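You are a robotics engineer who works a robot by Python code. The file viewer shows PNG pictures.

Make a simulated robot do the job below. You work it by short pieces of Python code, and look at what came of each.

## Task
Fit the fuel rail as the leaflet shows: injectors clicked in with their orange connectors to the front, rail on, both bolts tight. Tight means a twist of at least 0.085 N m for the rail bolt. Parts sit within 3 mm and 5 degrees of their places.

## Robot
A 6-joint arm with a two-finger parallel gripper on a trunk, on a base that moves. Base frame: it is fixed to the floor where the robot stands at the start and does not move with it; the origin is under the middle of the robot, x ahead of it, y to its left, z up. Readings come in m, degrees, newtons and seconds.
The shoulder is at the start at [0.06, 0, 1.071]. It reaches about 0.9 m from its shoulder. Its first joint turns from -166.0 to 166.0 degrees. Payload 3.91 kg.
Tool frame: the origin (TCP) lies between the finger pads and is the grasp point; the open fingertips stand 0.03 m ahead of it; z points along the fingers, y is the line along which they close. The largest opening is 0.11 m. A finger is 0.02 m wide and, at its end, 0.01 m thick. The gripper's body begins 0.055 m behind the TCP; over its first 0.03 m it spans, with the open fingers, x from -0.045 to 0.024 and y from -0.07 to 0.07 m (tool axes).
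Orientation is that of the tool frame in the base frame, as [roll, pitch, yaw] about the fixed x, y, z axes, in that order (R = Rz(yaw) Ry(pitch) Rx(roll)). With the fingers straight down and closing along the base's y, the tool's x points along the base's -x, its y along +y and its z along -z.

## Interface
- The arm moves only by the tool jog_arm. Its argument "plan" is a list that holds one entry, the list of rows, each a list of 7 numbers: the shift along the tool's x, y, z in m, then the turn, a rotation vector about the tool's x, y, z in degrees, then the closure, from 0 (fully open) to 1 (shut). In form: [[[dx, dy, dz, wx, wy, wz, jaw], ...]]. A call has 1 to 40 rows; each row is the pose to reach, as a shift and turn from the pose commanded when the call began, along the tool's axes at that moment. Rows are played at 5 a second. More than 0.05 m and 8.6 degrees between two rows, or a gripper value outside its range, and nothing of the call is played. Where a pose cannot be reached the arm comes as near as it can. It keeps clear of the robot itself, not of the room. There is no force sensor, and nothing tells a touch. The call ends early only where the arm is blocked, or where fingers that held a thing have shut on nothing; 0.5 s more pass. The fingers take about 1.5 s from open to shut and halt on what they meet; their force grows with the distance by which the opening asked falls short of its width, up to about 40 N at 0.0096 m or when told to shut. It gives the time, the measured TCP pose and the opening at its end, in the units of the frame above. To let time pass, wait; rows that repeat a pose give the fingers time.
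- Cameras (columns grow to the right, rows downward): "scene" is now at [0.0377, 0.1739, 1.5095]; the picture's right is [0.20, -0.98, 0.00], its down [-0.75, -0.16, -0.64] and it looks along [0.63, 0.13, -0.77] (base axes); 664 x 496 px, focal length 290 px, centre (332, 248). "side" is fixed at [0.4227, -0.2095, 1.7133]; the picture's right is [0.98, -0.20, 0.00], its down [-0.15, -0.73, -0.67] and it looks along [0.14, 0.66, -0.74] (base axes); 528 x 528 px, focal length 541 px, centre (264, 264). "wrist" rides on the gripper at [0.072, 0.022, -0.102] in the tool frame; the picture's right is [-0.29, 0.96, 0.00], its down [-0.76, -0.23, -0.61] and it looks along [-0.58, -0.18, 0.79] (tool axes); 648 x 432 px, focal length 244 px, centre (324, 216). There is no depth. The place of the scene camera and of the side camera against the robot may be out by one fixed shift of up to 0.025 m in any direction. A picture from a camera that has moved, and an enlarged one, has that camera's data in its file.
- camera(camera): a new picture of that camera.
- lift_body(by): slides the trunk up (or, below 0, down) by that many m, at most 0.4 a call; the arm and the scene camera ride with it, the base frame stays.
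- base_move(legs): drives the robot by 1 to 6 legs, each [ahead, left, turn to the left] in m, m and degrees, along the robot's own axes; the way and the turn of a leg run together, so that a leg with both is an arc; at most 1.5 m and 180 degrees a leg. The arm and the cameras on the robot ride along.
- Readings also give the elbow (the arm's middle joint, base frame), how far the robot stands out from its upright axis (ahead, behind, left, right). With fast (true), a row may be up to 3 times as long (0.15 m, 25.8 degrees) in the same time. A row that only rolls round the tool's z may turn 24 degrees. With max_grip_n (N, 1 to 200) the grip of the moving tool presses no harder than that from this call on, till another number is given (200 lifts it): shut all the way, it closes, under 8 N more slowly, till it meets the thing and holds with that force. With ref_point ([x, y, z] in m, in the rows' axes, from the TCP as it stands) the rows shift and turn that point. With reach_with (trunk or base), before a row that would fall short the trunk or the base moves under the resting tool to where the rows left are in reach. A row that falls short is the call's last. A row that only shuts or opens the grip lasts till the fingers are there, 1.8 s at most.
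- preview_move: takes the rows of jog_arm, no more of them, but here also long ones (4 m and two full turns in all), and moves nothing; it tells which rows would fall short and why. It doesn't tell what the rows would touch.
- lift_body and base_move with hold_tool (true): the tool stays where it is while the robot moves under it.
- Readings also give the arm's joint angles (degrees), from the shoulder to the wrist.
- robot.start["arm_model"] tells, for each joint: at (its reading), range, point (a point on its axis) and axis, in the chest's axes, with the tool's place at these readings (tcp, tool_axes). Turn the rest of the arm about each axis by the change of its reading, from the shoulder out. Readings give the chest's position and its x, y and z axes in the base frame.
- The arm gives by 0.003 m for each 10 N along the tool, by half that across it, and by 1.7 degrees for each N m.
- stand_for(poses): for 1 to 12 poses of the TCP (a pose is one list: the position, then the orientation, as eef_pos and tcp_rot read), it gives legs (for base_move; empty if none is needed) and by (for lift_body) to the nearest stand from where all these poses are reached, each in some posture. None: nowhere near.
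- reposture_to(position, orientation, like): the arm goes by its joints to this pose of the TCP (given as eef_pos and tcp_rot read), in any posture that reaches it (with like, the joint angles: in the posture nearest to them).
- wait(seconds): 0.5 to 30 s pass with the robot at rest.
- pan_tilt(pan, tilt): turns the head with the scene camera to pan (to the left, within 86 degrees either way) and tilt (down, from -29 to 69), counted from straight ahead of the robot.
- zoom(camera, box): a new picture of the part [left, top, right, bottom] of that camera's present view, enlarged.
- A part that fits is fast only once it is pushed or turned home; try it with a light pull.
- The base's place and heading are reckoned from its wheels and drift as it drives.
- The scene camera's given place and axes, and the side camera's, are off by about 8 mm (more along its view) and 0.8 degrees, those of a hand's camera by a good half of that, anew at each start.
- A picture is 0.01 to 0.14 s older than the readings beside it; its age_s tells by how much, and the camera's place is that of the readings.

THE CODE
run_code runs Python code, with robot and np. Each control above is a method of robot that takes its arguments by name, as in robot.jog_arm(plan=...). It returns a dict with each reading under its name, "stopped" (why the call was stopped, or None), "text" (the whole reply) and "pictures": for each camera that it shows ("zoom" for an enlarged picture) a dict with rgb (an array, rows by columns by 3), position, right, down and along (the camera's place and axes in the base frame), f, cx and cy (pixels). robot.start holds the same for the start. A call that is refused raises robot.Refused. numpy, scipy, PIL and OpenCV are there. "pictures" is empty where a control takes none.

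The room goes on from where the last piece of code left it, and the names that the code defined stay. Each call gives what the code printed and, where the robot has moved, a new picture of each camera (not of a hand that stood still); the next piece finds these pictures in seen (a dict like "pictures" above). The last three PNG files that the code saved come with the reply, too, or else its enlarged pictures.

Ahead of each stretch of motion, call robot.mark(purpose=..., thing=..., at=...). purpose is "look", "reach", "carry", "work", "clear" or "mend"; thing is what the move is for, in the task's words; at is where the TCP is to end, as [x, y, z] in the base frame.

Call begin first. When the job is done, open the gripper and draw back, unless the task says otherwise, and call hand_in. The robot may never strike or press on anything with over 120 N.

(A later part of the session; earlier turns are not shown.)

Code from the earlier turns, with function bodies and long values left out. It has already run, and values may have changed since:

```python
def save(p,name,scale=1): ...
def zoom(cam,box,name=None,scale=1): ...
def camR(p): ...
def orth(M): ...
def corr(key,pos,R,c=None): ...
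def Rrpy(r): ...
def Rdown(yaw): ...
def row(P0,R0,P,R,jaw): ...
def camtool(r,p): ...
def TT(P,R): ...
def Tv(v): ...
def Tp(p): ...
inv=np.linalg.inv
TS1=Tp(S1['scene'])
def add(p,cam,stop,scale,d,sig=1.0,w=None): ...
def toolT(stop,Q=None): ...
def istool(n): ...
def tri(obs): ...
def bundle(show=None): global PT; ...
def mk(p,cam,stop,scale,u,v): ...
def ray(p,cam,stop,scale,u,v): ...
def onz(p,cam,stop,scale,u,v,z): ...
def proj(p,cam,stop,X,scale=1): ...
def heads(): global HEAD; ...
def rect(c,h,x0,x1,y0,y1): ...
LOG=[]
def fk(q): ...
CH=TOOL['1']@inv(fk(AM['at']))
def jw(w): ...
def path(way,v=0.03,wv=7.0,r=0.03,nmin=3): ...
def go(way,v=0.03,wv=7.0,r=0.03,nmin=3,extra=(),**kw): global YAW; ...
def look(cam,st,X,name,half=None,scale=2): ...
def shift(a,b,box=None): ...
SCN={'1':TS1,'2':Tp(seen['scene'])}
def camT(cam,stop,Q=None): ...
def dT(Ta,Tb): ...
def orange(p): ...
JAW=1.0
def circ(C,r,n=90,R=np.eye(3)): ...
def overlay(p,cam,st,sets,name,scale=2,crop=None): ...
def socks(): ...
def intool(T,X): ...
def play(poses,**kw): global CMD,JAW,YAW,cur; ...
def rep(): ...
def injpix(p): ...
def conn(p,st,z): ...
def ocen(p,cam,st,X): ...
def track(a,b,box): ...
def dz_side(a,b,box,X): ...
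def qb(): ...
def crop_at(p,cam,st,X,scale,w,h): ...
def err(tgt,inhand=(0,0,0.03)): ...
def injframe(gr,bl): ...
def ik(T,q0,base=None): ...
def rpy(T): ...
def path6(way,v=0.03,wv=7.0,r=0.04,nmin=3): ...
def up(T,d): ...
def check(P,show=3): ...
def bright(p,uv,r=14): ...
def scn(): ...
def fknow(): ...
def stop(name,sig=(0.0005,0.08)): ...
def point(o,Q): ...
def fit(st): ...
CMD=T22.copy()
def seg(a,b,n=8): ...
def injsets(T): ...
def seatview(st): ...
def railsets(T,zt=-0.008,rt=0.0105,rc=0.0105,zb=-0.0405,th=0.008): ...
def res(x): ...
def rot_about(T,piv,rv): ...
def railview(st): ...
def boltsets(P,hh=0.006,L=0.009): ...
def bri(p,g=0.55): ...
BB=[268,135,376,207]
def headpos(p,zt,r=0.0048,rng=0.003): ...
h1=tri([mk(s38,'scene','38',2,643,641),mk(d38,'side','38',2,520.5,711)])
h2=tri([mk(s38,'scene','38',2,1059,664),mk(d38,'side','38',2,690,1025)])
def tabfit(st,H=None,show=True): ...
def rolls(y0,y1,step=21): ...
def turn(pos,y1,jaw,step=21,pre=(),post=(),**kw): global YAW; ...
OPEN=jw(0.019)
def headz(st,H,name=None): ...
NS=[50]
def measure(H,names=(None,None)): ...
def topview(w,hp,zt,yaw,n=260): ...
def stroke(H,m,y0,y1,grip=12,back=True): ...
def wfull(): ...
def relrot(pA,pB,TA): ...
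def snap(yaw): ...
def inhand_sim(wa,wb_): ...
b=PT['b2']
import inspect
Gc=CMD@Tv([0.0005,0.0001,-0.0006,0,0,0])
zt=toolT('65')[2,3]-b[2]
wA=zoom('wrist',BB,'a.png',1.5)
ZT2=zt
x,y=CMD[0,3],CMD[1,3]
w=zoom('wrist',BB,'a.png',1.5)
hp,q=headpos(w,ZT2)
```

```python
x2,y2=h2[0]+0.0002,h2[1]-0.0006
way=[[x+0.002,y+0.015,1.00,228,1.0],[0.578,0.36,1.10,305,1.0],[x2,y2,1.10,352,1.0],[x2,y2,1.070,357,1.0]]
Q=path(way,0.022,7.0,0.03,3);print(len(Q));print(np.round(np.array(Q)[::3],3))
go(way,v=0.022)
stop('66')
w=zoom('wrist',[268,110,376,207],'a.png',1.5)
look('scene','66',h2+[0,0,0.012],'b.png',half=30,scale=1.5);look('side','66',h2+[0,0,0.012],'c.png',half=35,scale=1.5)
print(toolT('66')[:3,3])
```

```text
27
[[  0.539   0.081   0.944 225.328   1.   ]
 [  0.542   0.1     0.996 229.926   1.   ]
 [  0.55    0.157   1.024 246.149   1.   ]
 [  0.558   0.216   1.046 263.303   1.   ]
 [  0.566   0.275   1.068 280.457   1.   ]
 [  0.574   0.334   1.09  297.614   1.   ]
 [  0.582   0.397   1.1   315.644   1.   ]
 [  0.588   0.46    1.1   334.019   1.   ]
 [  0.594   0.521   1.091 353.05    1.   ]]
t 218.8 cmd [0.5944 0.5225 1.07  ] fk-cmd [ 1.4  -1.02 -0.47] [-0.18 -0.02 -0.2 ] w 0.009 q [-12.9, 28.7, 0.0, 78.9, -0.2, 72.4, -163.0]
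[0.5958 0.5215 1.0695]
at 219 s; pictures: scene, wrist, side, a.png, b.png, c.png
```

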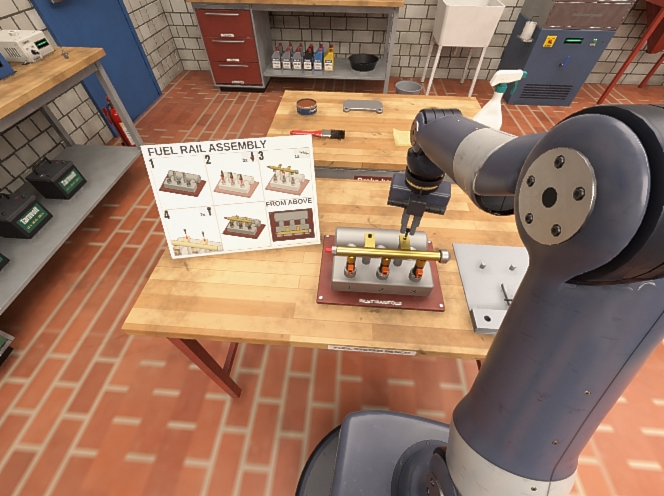

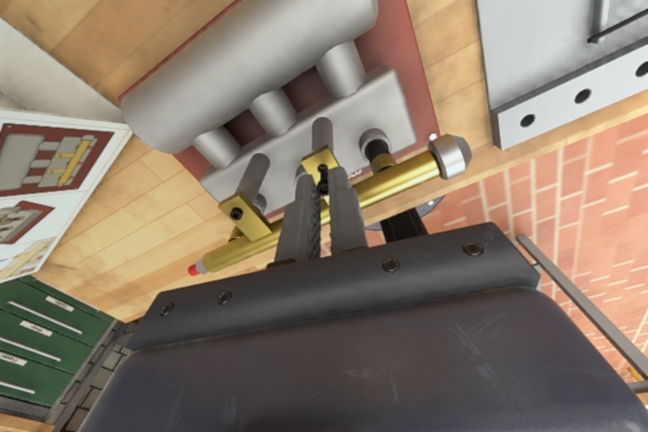

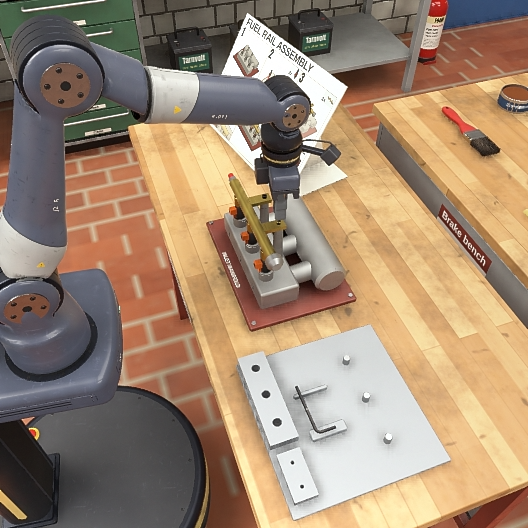

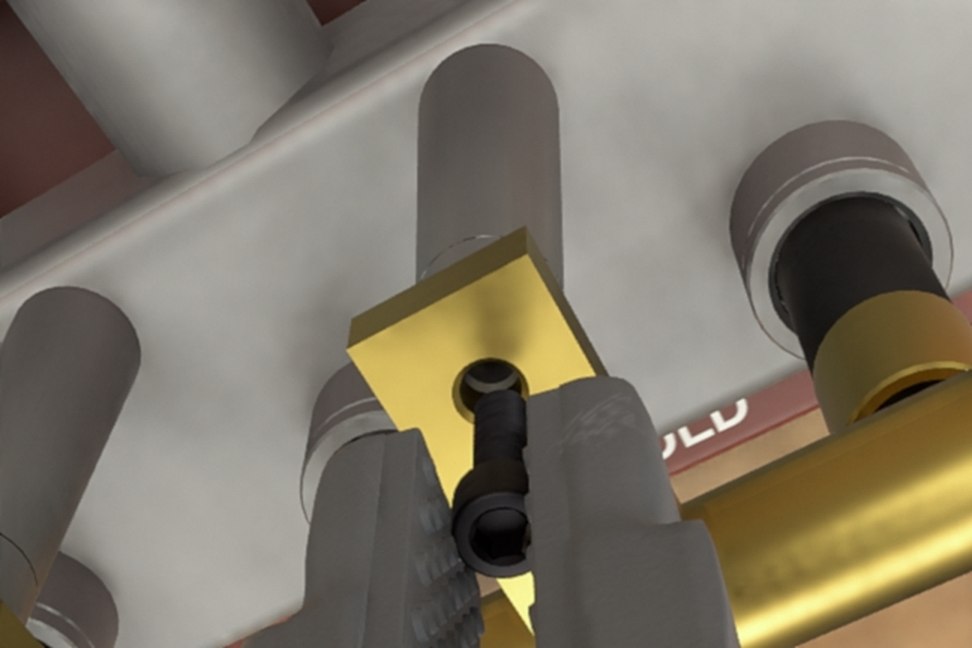

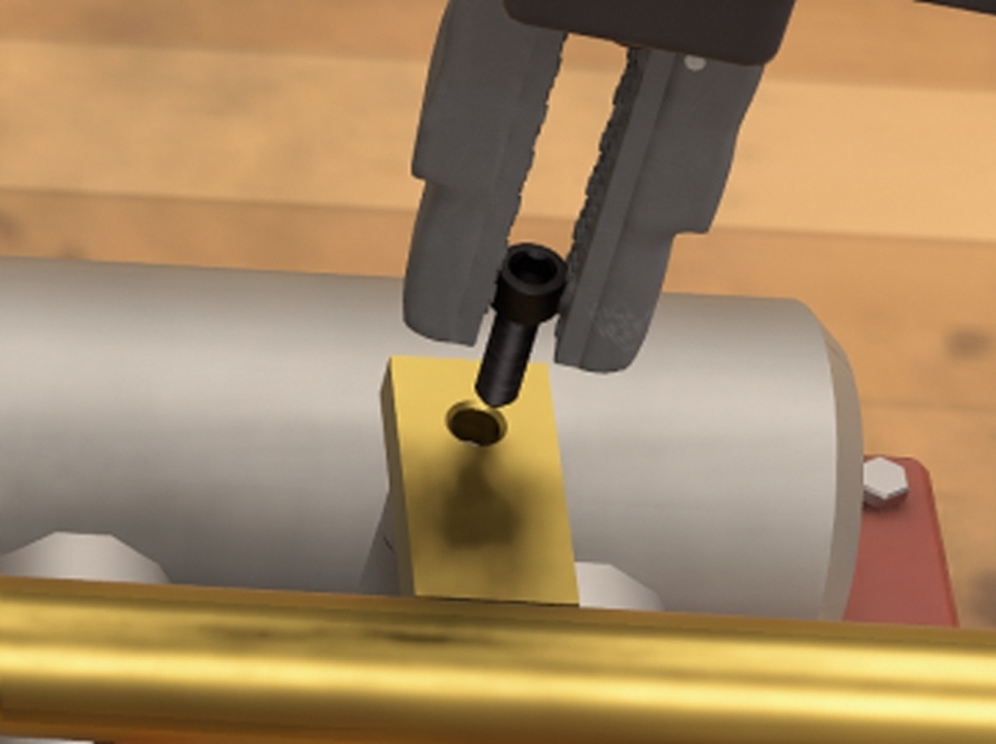

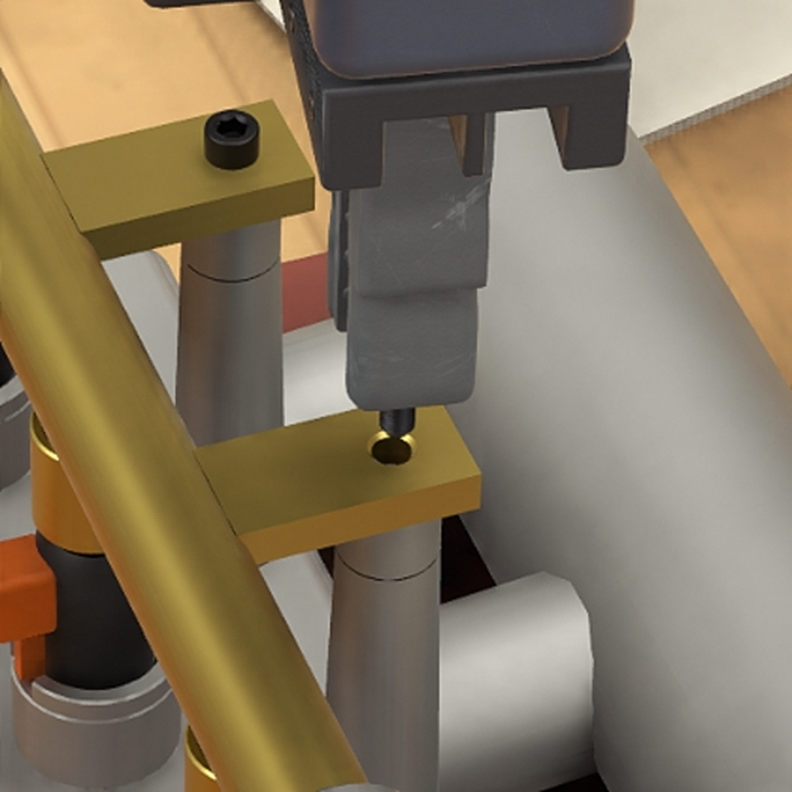

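```python
ps=look('scene','66',h2+[0,0,0.012],None,half=30);pd=look('side','66',h2+[0,0,0.012],None,half=35)
T=toolT('66')
for nm,X in [('hole',h2),('headtop',(T@[0,0,ZT2,1])[:3]),('tip',(T@[0,0,ZT2+0.0215,1])[:3]),('axis@tab',(T@[0,0,T[2,3]-h2[2],1])[:3])]:
    print(nm,np.round(X,4),[np.round(proj(p,c,'66',X)*1.5,1) for p,c in((ps,'scene'),(pd,'side'),(w,'wrist'))])
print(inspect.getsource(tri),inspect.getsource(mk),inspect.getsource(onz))
for c_,r_ in LOG[-32:]:
    print(np.round(c_[:3,3],4),round(np.degrees(np.arctan2(c_[1,0],c_[0,0]))%360),np.round(np.array(r_['eef_pos'])-c_[:3,3],4) if 'eef_pos' in r_ else r_.keys())
```

```text
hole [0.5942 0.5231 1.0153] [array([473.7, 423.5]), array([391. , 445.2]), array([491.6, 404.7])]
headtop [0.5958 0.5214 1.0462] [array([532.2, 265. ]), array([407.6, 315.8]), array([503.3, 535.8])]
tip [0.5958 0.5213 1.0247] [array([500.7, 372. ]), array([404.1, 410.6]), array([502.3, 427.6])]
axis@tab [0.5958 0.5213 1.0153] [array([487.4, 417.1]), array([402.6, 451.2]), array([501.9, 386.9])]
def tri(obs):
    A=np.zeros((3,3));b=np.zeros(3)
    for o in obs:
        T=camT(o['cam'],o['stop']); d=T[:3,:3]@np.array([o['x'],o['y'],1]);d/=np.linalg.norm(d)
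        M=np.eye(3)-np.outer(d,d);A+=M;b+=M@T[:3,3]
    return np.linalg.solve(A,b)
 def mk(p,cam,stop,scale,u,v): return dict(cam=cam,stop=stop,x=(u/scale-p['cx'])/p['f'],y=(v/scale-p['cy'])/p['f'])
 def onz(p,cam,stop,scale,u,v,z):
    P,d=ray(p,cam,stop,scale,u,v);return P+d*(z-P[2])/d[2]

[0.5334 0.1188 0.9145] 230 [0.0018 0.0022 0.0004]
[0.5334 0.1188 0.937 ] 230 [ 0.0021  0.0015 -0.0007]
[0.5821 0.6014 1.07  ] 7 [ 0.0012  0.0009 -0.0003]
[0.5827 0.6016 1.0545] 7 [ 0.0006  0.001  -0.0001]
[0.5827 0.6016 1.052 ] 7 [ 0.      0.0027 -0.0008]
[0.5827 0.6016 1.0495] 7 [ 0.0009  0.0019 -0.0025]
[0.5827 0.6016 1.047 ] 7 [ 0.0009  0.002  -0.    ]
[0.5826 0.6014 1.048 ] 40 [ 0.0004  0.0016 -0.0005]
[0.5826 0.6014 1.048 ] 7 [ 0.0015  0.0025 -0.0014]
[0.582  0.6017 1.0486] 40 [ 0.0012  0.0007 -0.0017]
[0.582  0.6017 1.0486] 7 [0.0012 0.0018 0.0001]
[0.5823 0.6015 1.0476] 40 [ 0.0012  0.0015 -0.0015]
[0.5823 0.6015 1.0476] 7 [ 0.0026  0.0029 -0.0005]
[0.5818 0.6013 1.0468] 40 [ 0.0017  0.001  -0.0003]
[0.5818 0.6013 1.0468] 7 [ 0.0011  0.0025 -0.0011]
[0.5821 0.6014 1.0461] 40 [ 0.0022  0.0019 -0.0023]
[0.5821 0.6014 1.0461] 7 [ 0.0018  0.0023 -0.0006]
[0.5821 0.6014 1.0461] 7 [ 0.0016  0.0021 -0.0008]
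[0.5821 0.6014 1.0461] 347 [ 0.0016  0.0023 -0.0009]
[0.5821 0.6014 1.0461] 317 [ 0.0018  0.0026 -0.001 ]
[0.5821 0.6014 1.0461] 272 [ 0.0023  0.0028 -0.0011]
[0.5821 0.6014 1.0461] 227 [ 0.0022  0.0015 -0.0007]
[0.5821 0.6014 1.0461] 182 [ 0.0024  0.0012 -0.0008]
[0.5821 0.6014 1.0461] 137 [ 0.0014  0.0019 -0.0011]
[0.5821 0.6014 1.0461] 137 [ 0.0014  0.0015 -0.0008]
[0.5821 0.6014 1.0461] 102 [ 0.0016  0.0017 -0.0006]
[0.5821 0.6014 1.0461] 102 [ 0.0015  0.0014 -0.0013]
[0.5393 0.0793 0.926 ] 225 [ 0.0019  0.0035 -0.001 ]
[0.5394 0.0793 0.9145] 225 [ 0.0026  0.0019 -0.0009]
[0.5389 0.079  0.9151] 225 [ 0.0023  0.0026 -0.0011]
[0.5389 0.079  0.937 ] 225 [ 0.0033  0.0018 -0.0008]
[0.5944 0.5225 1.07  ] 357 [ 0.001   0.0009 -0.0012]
at 219 s; pictures: 478_zoom.png, 479_zoom.png
```

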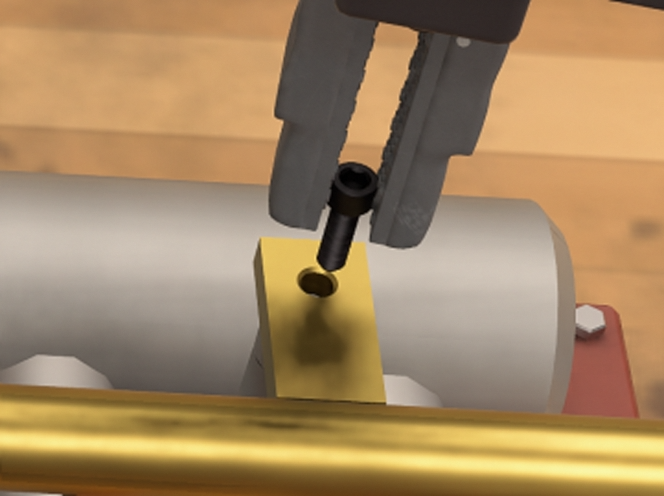

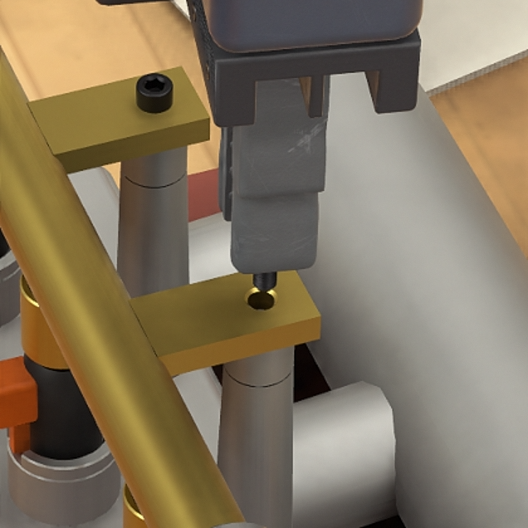

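```python
tip=tri([mk(ps,'scene','66',1.5,496.5,390),mk(pd,'side','66',1.5,397.5,424)])
hol=tri([mk(ps,'scene','66',1.5,476,423),mk(pd,'side','66',1.5,391,445)])
print(tip,hol,(tip-hol)*1000)
hw=onz(w,'wrist','66',1.5,490,393,h2[2]);print(hw,(T[:3,3]-hw)*1000)
for c_,r_ in LOG[-30:-18]+LOG[-1:]:
    TT_=SCN['66']@inv(TS1)@CH@fk(r_['joint angles']);print(np.round(c_[:3,3],4),np.round((TT_[:3,3]-c_[:3,3])*1000,2))
print(h1)
```

```text
[0.5948 0.5213 1.022 ] [0.5941 0.5228 1.0156] [ 0.6851 -1.5548  6.3647]
[0.5956 0.5228 1.0153] [ 0.2182 -1.2951 54.2058]
[0.5821 0.6014 1.07  ] [-0.19  0.48 -0.11]
[0.5827 0.6016 1.0545] [0.16 0.69 0.65]
[0.5827 0.6016 1.052 ] [-0.01  0.62  0.43]
[0.5827 0.6016 1.0495] [0.13 0.68 0.21]
[0.5827 0.6016 1.047 ] [0.78 0.59 2.42]
[0.5826 0.6014 1.048 ] [0.95 0.31 0.54]
[0.5826 0.6014 1.048 ] [ 1.01  0.31 -0.23]
[0.582  0.6017 1.0486] [ 0.4   0.22 -0.51]
[0.582  0.6017 1.0486] [0.25 0.49 0.85]
[0.5823 0.6015 1.0476] [ 0.04  0.39 -0.62]
[0.5823 0.6015 1.0476] [1.48 0.62 0.1 ]
[0.5818 0.6013 1.0468] [ 0.84  1.11 -0.12]
[0.5944 0.5225 1.07  ] [ 1.4  -1.02 -0.47]
[0.5822 0.6022 1.0154]
at 219 s; pictures: none, as the robot has not moved
```

```python
x2,y2=0.5942,0.5236
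go([[x2,y2,1.0645,357,1.0]],v=0.003)
stop('67')
w=zoom('wrist',[268,110,376,207],'a.png',1.5)
ps=look('scene','67',h2+[0,0,0.012],'b.png',half=30,scale=1.5);pd=look('side','67',h2+[0,0,0.012],'c.png',half=35,scale=1.5)
print(toolT('67')[:3,3])
```

```text
t 220.1 cmd [0.5942 0.5236 1.0645] fk-cmd [ 0.15  0.79 -0.62] [-0.21  0.07 -0.2 ] w 0.009 q [-13.3, 29.0, 0.0, 79.5, -0.2, 71.6, -162.6]
[0.5943 0.5244 1.0639]
at 220 s; pictures: scene, wrist, side, a.png, b.png, c.png
```

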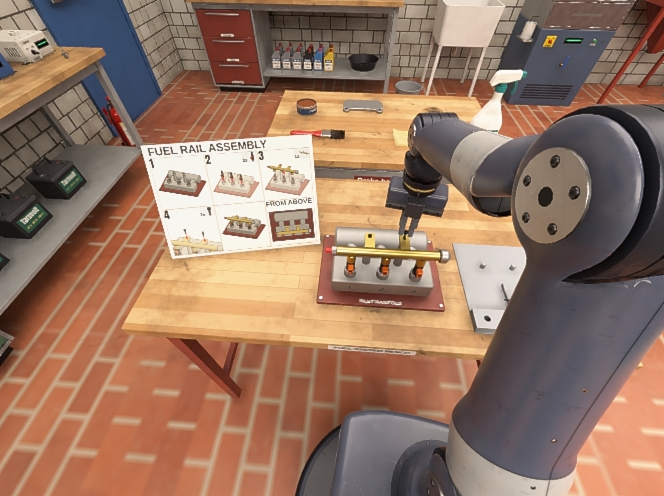

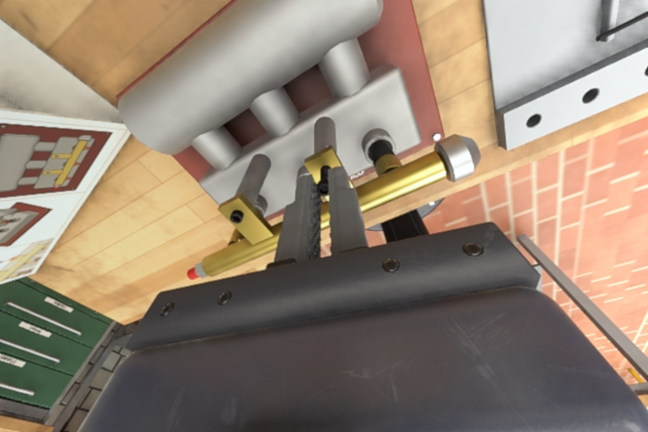

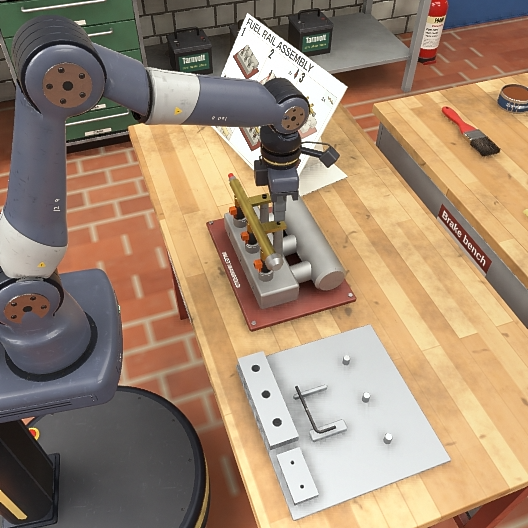

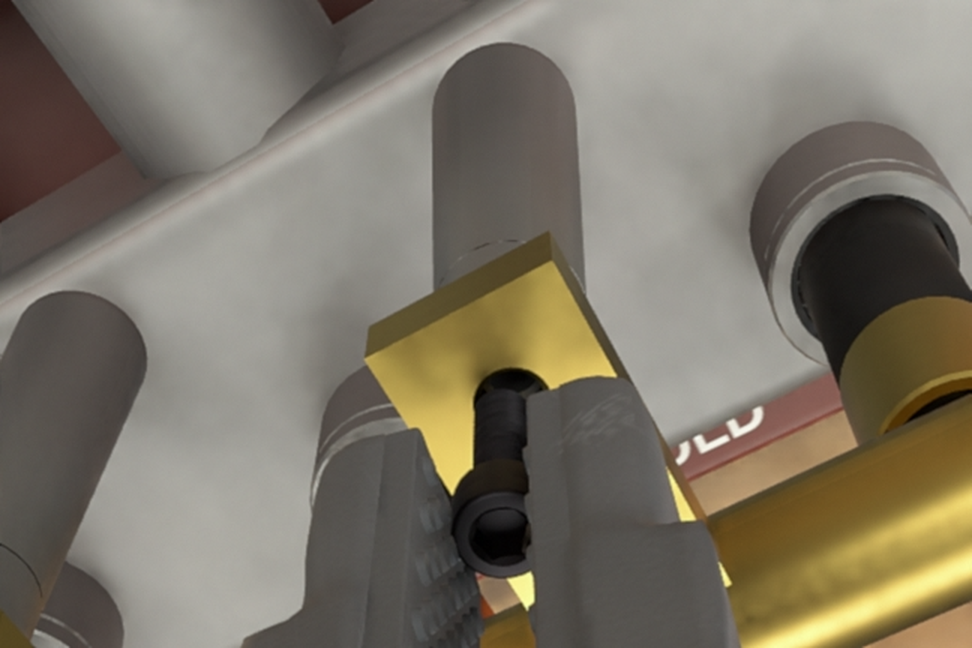

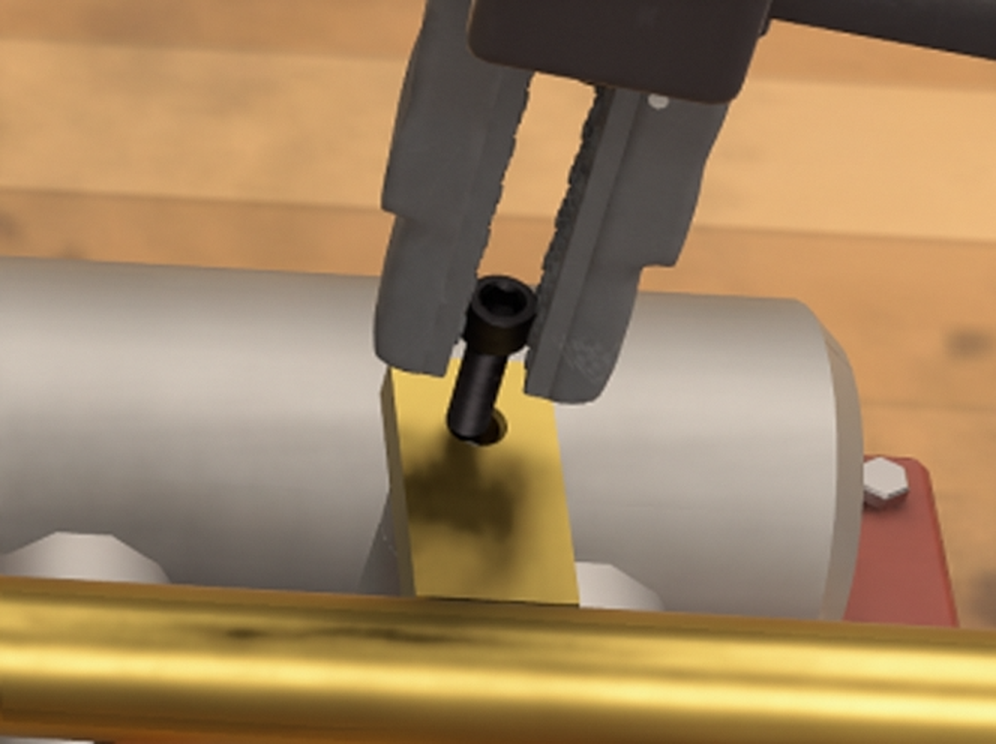

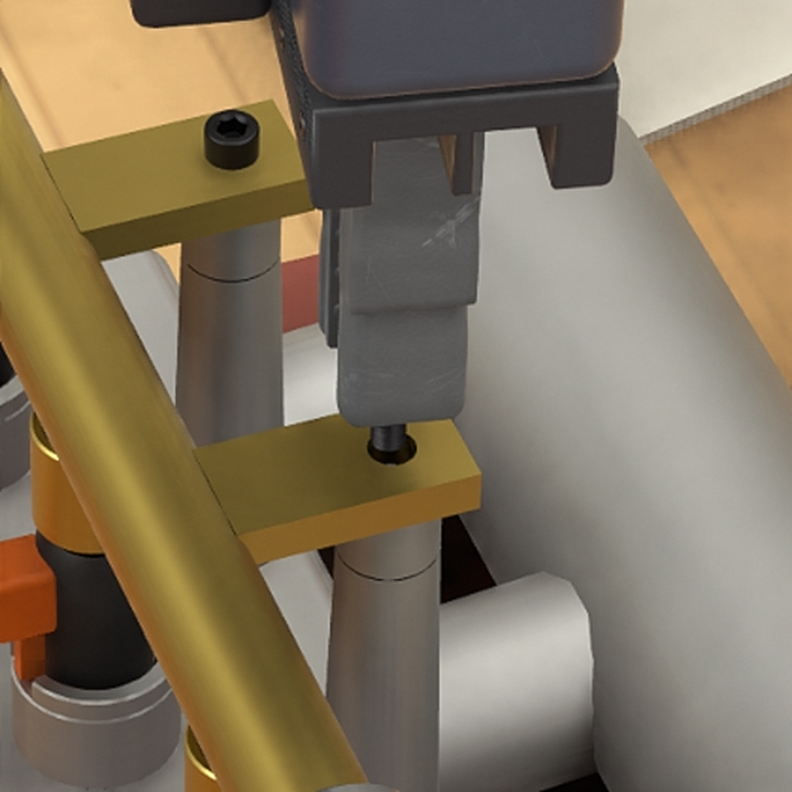

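```python
x2,y2=0.5946,0.5226
go([[x2,y2,1.064,357,1.0]],v=0.003,nmin=2)
stop('68')
w=zoom('wrist',[268,110,376,207],'a.png',1.5)
ps=look('scene','68',h2+[0,0,0.012],'b.png',half=30,scale=1.5);pd=look('side','68',h2+[0,0,0.012],'c.png',half=35,scale=1.5)
print(toolT('68')[:3,3])
```

```text
t 221.0 cmd [0.5946 0.5226 1.064 ] fk-cmd [ 1.68 -0.28 -0.11] [-0.21  0.08 -0.2 ] w 0.009 q [-13.0, 29.2, 0.0, 79.2, -0.2, 71.7, -162.9]
[0.5963 0.5223 1.0639]
at 221 s; pictures: scene, wrist, side, a.png, b.png, c.png
```

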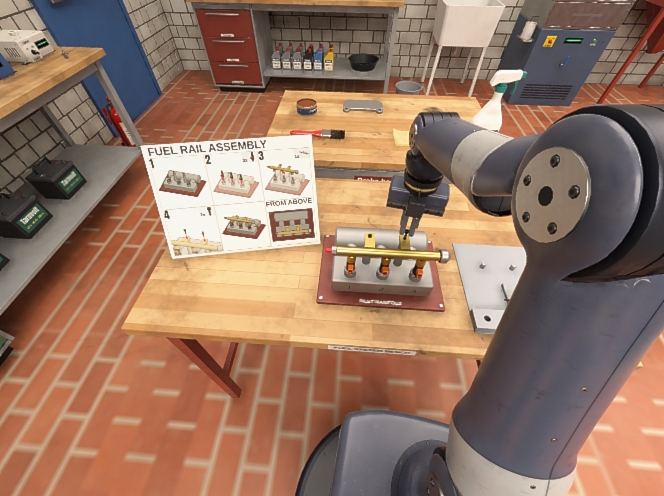

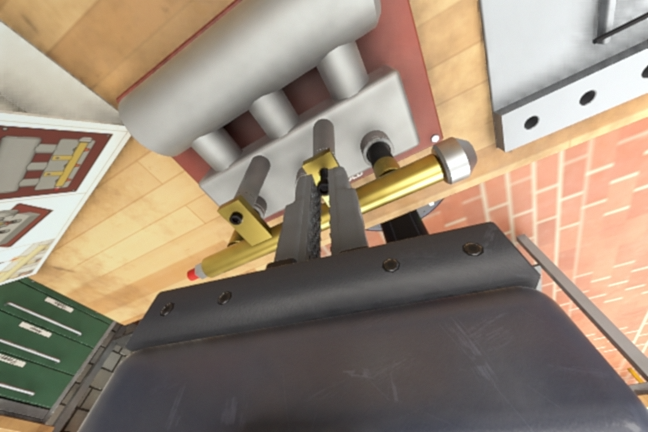

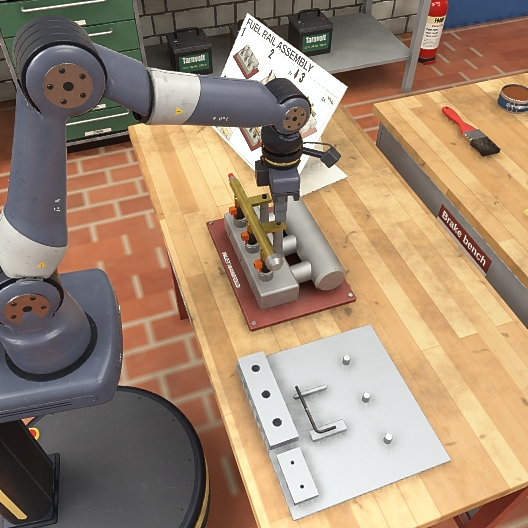

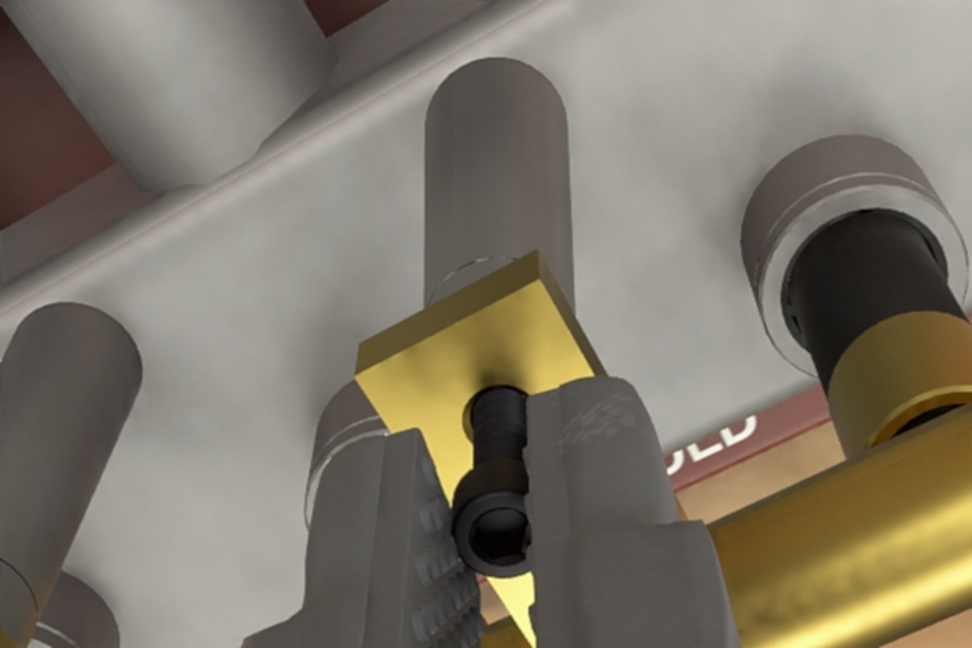

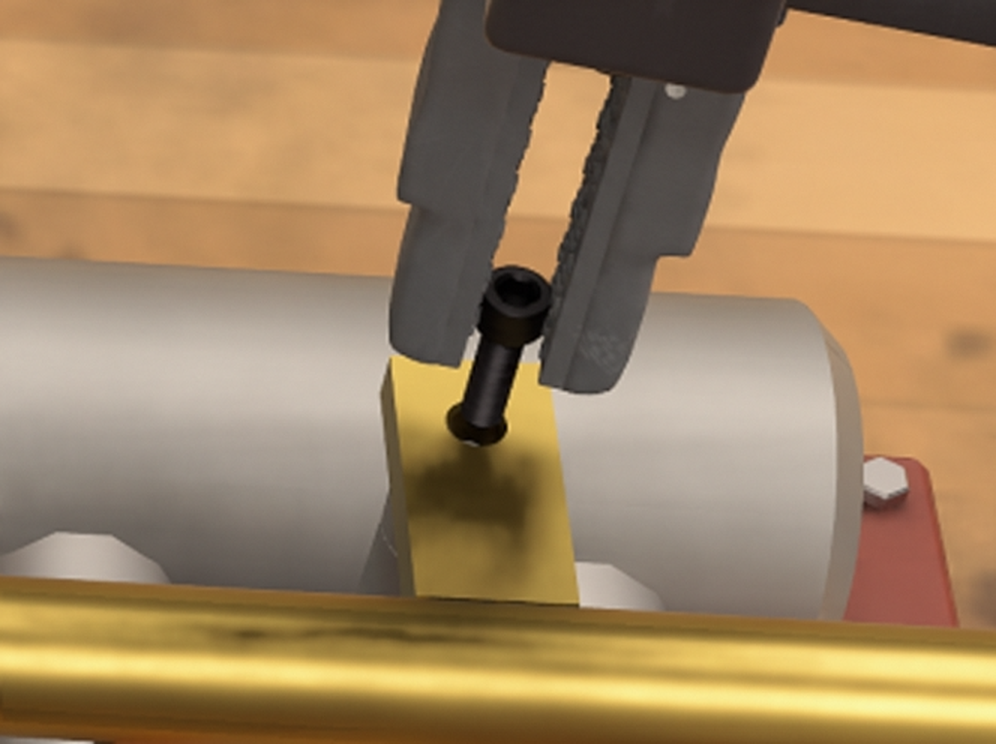

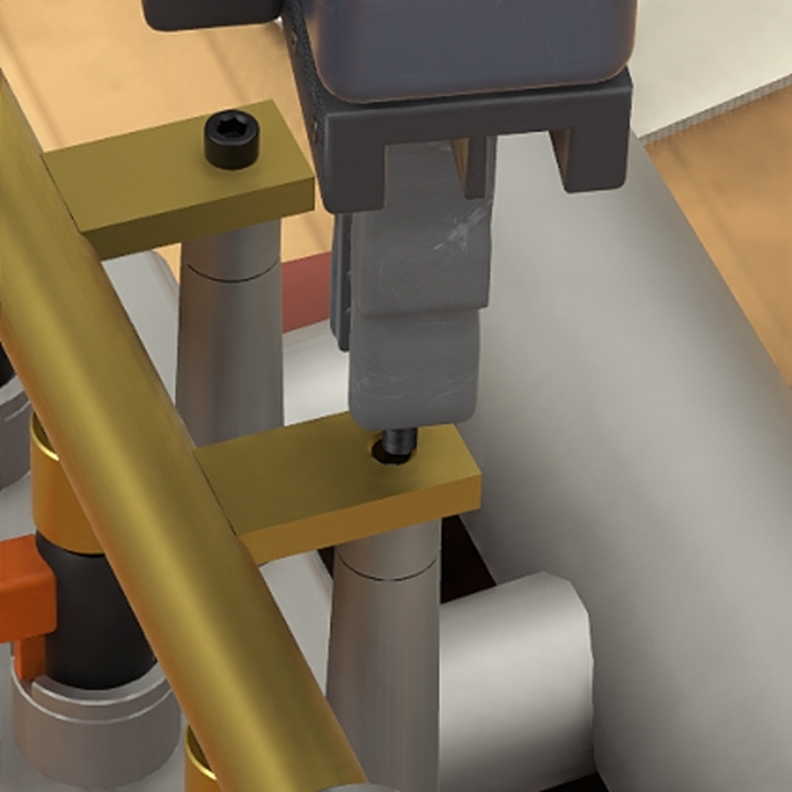

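```python
x2,y2=0.5941,0.5227
play([(TT([x2,y2,z],Rdown(357)),1.0) for z in (1.0636,1.0626,1.0613,1.060)])
stop('69')
w=zoom('wrist',[268,110,376,207],'a.png',1.5)
ps=look('scene','69',h2+[0,0,0.012],'b.png',half=30,scale=1.5);pd=look('side','69',h2+[0,0,0.012],'c.png',half=35,scale=1.5)
print(toolT('69')[:3,3])
```

```text
t 222.1 cmd [0.5941 0.5227 1.06  ] fk-cmd [0.37 0.07 0.13] [-0.21  0.08 -0.2 ] w 0.009 q [-13.1, 29.2, 0.0, 79.9, -0.2, 71.0, -162.8]
[0.5945 0.5228 1.0601]
at 222 s; pictures: scene, wrist, side, a.png, b.png, c.png
```

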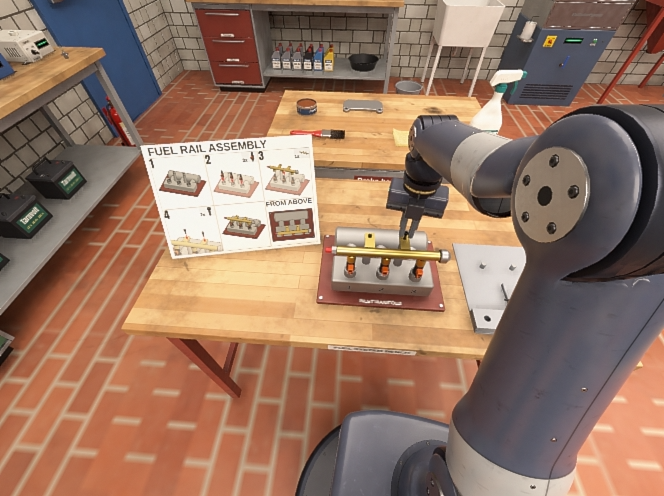

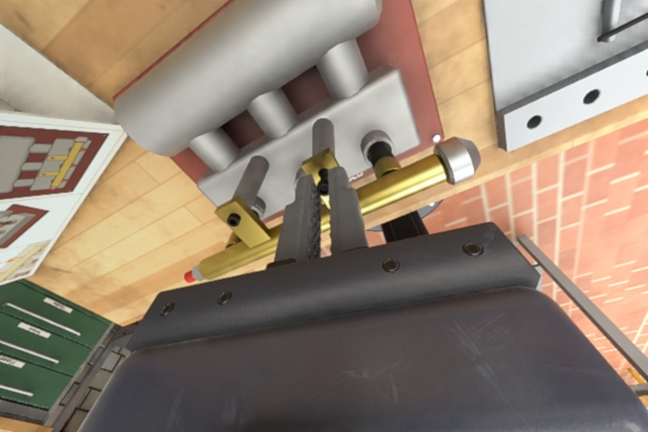

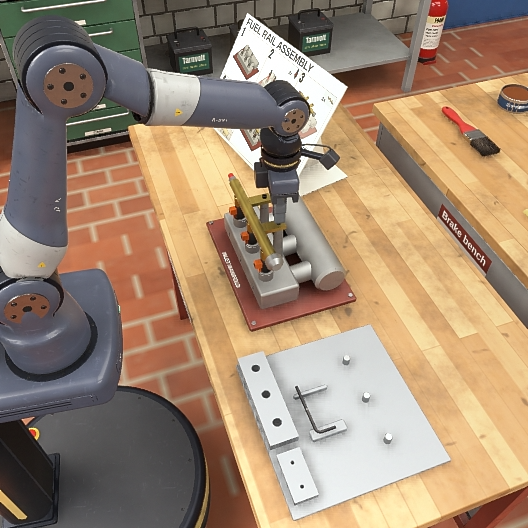

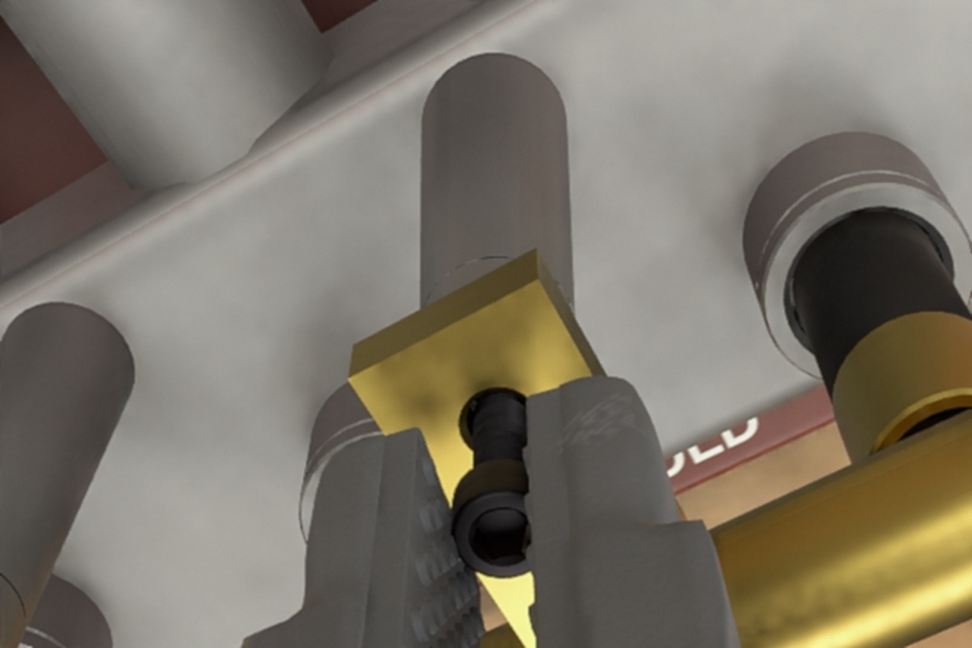

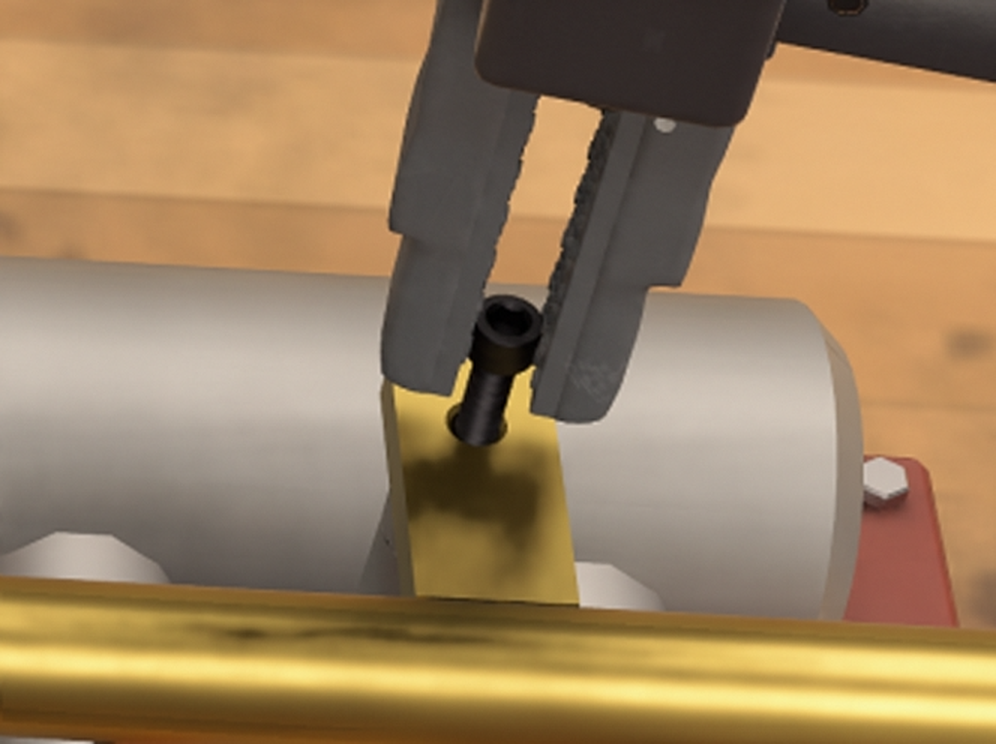

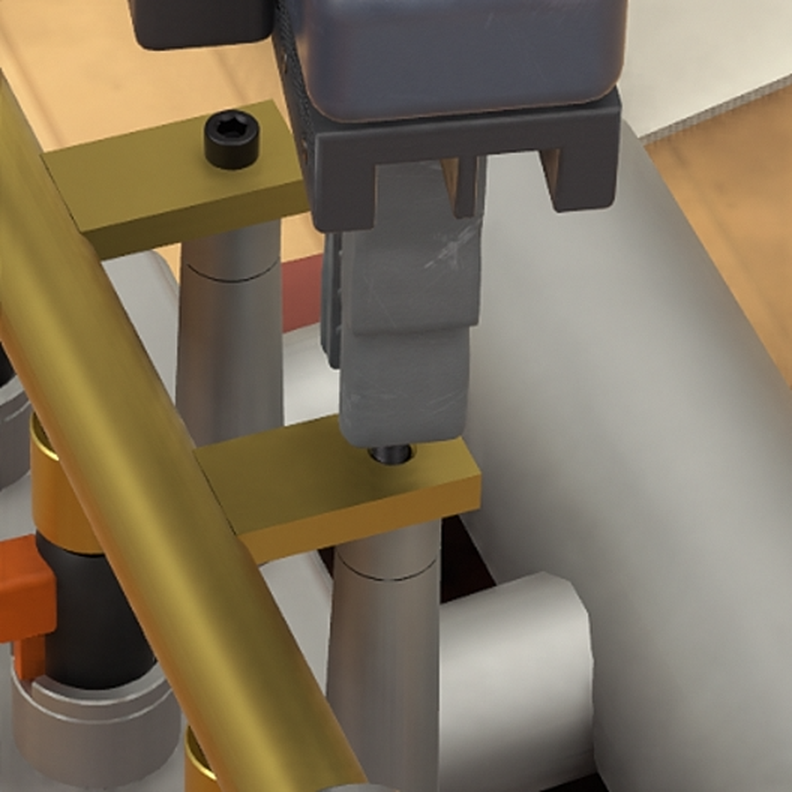

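```python
x2,y2=0.5942,0.5228
go([[x2,y2,1.0474,357,1.0]],v=0.0022)
stop('70')
w=zoom('wrist',BB,'a.png',1.5);print(headpos(w,ZT2))
print(toolT('70')[:3,3], headz('70',h2,'b.png')[:2])
```

```text
t 223.9 cmd [0.5942 0.5228 1.0474] fk-cmd [0.68 0.37 1.82] [-0.26 -0.06 -0.16] w 0.009 q [-13.2, 30.0, 0.0, 80.8, -0.3, 69.2, -162.7]
(array([0.0001, 0.    ]), np.float64(0.6414367770526996))
[0.5949 0.5232 1.0492] (np.float64(0.01050000000000002), np.float64(1.0340475333962462))
at 224 s; pictures: scene, wrist, side, a.png, b.png
```

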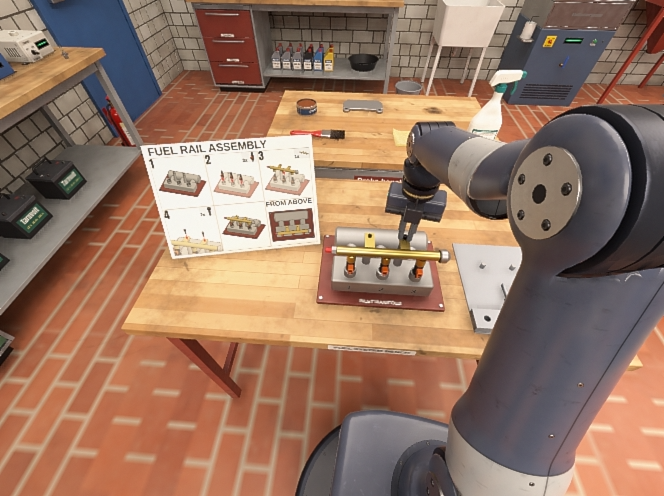

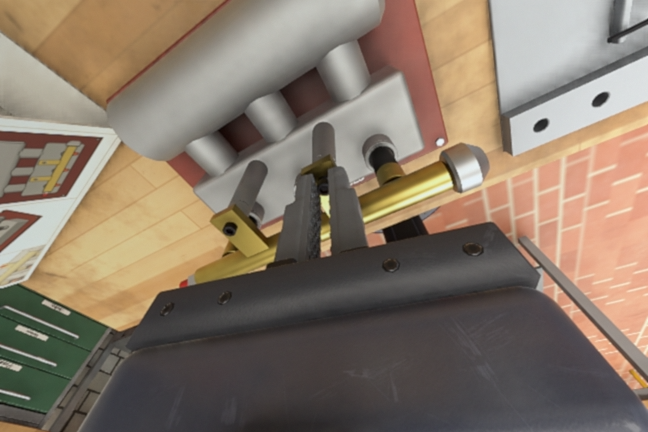

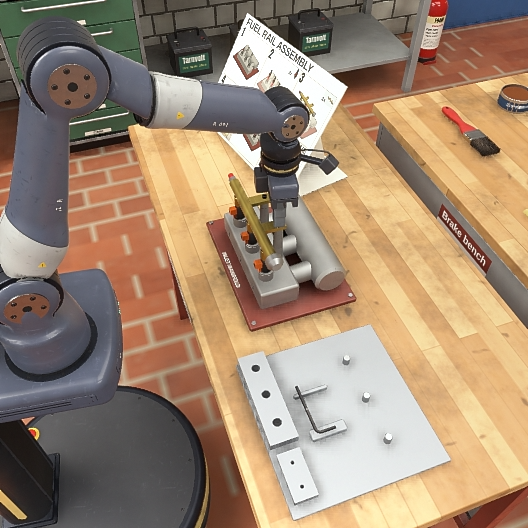

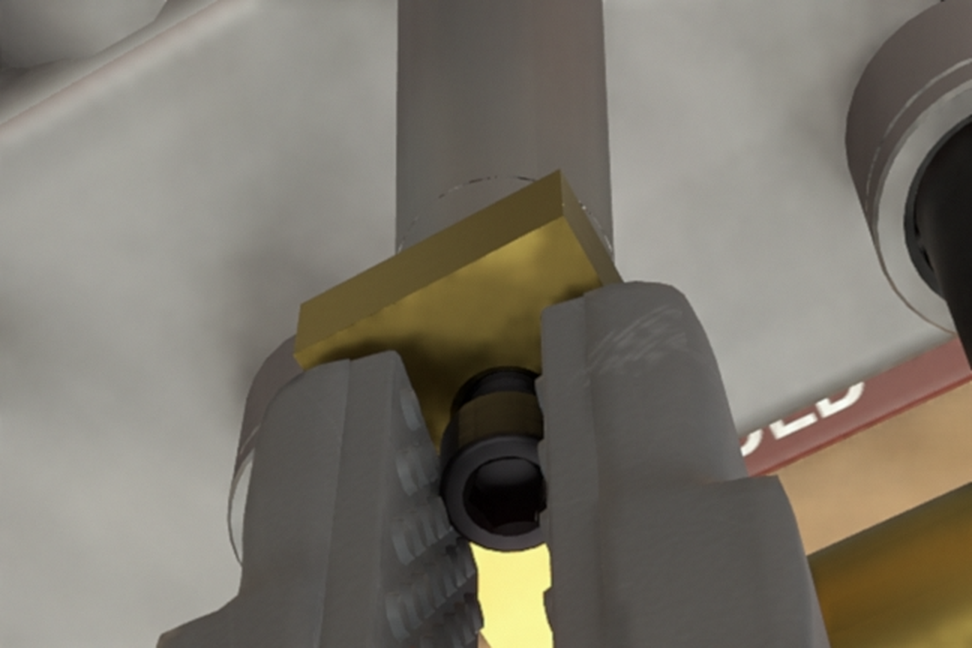

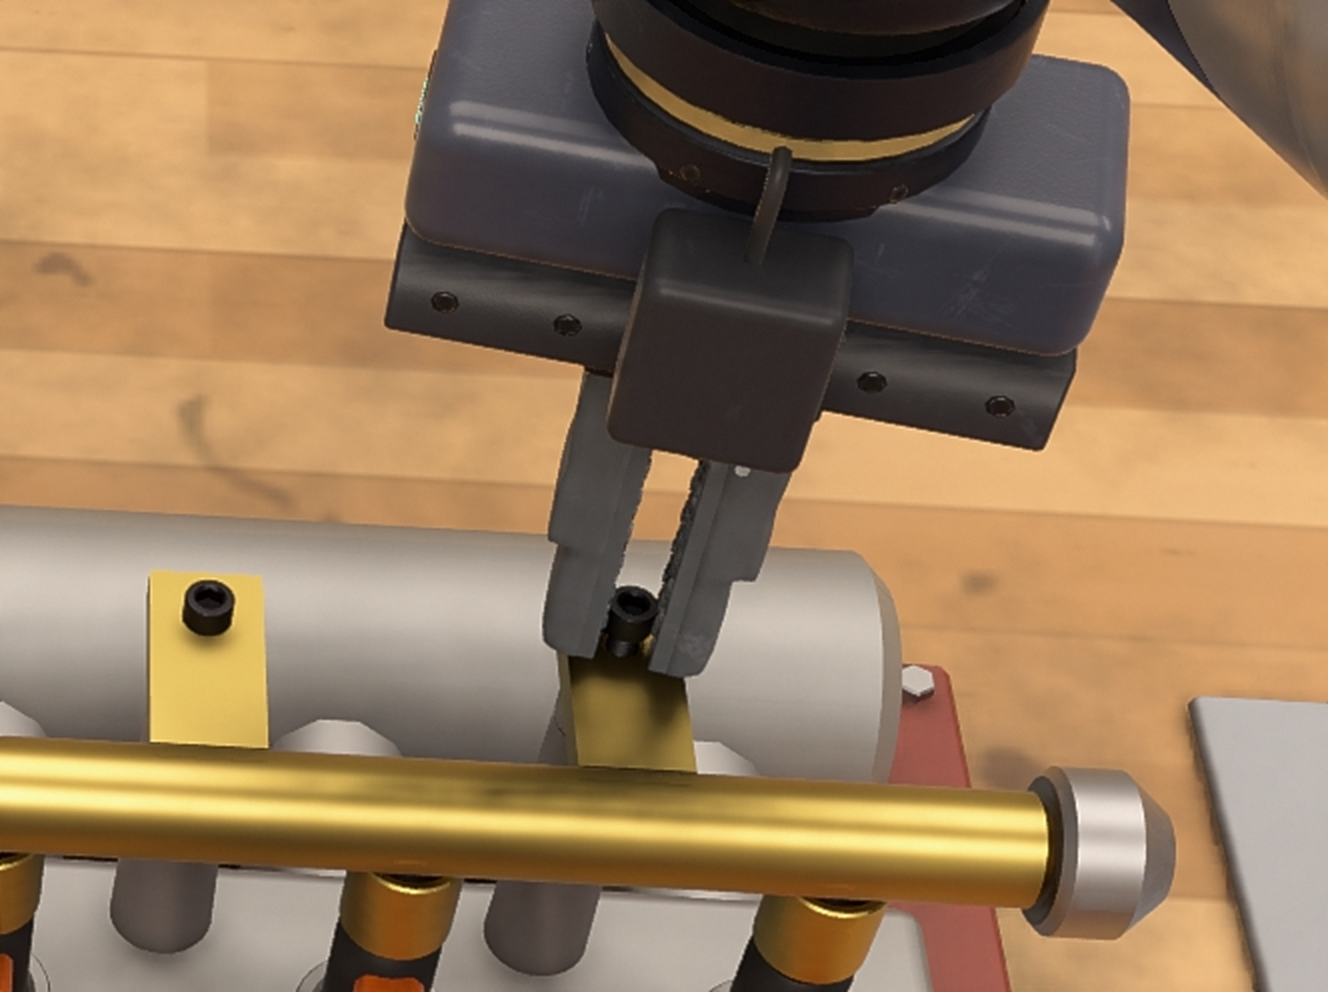

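```python
robot.mark(purpose='work',thing='second rail bolt',at=[float(x2),float(y2),1.0461])
pos=[x2+0.0001,y2,1.0476]
turn(pos,30,1.0,step=18)
turn(pos,357,OPEN,step=22.5,pre=[(CMD.copy(),OPEN)])
M=[measure(h2,('a.png','b.png'))]
```

```text
t 228.5 cmd [0.5943 0.5228 1.0476] fk-cmd [0.96 0.52 0.97] [-0.31  0.14 -0.36] w 0.0089 q [-13.2, 30.2, 0.0, 80.6, -0.3, 69.4, 164.5]
t 232.8 cmd [0.5943 0.5228 1.0476] fk-cmd [ 0.17  0.65 -0.03] [-0.05  0.22  0.03] w 0.019 q [-13.1, 30.1, 0.0, 80.9, 0.0, 69.2, -163.1]
  head top over tab 9.65 mm (1.10), tips over tab 2.54, in tool [-0.32  0.18] 1.28
at 233 s; pictures: scene, wrist, side, b.png, a.png
```

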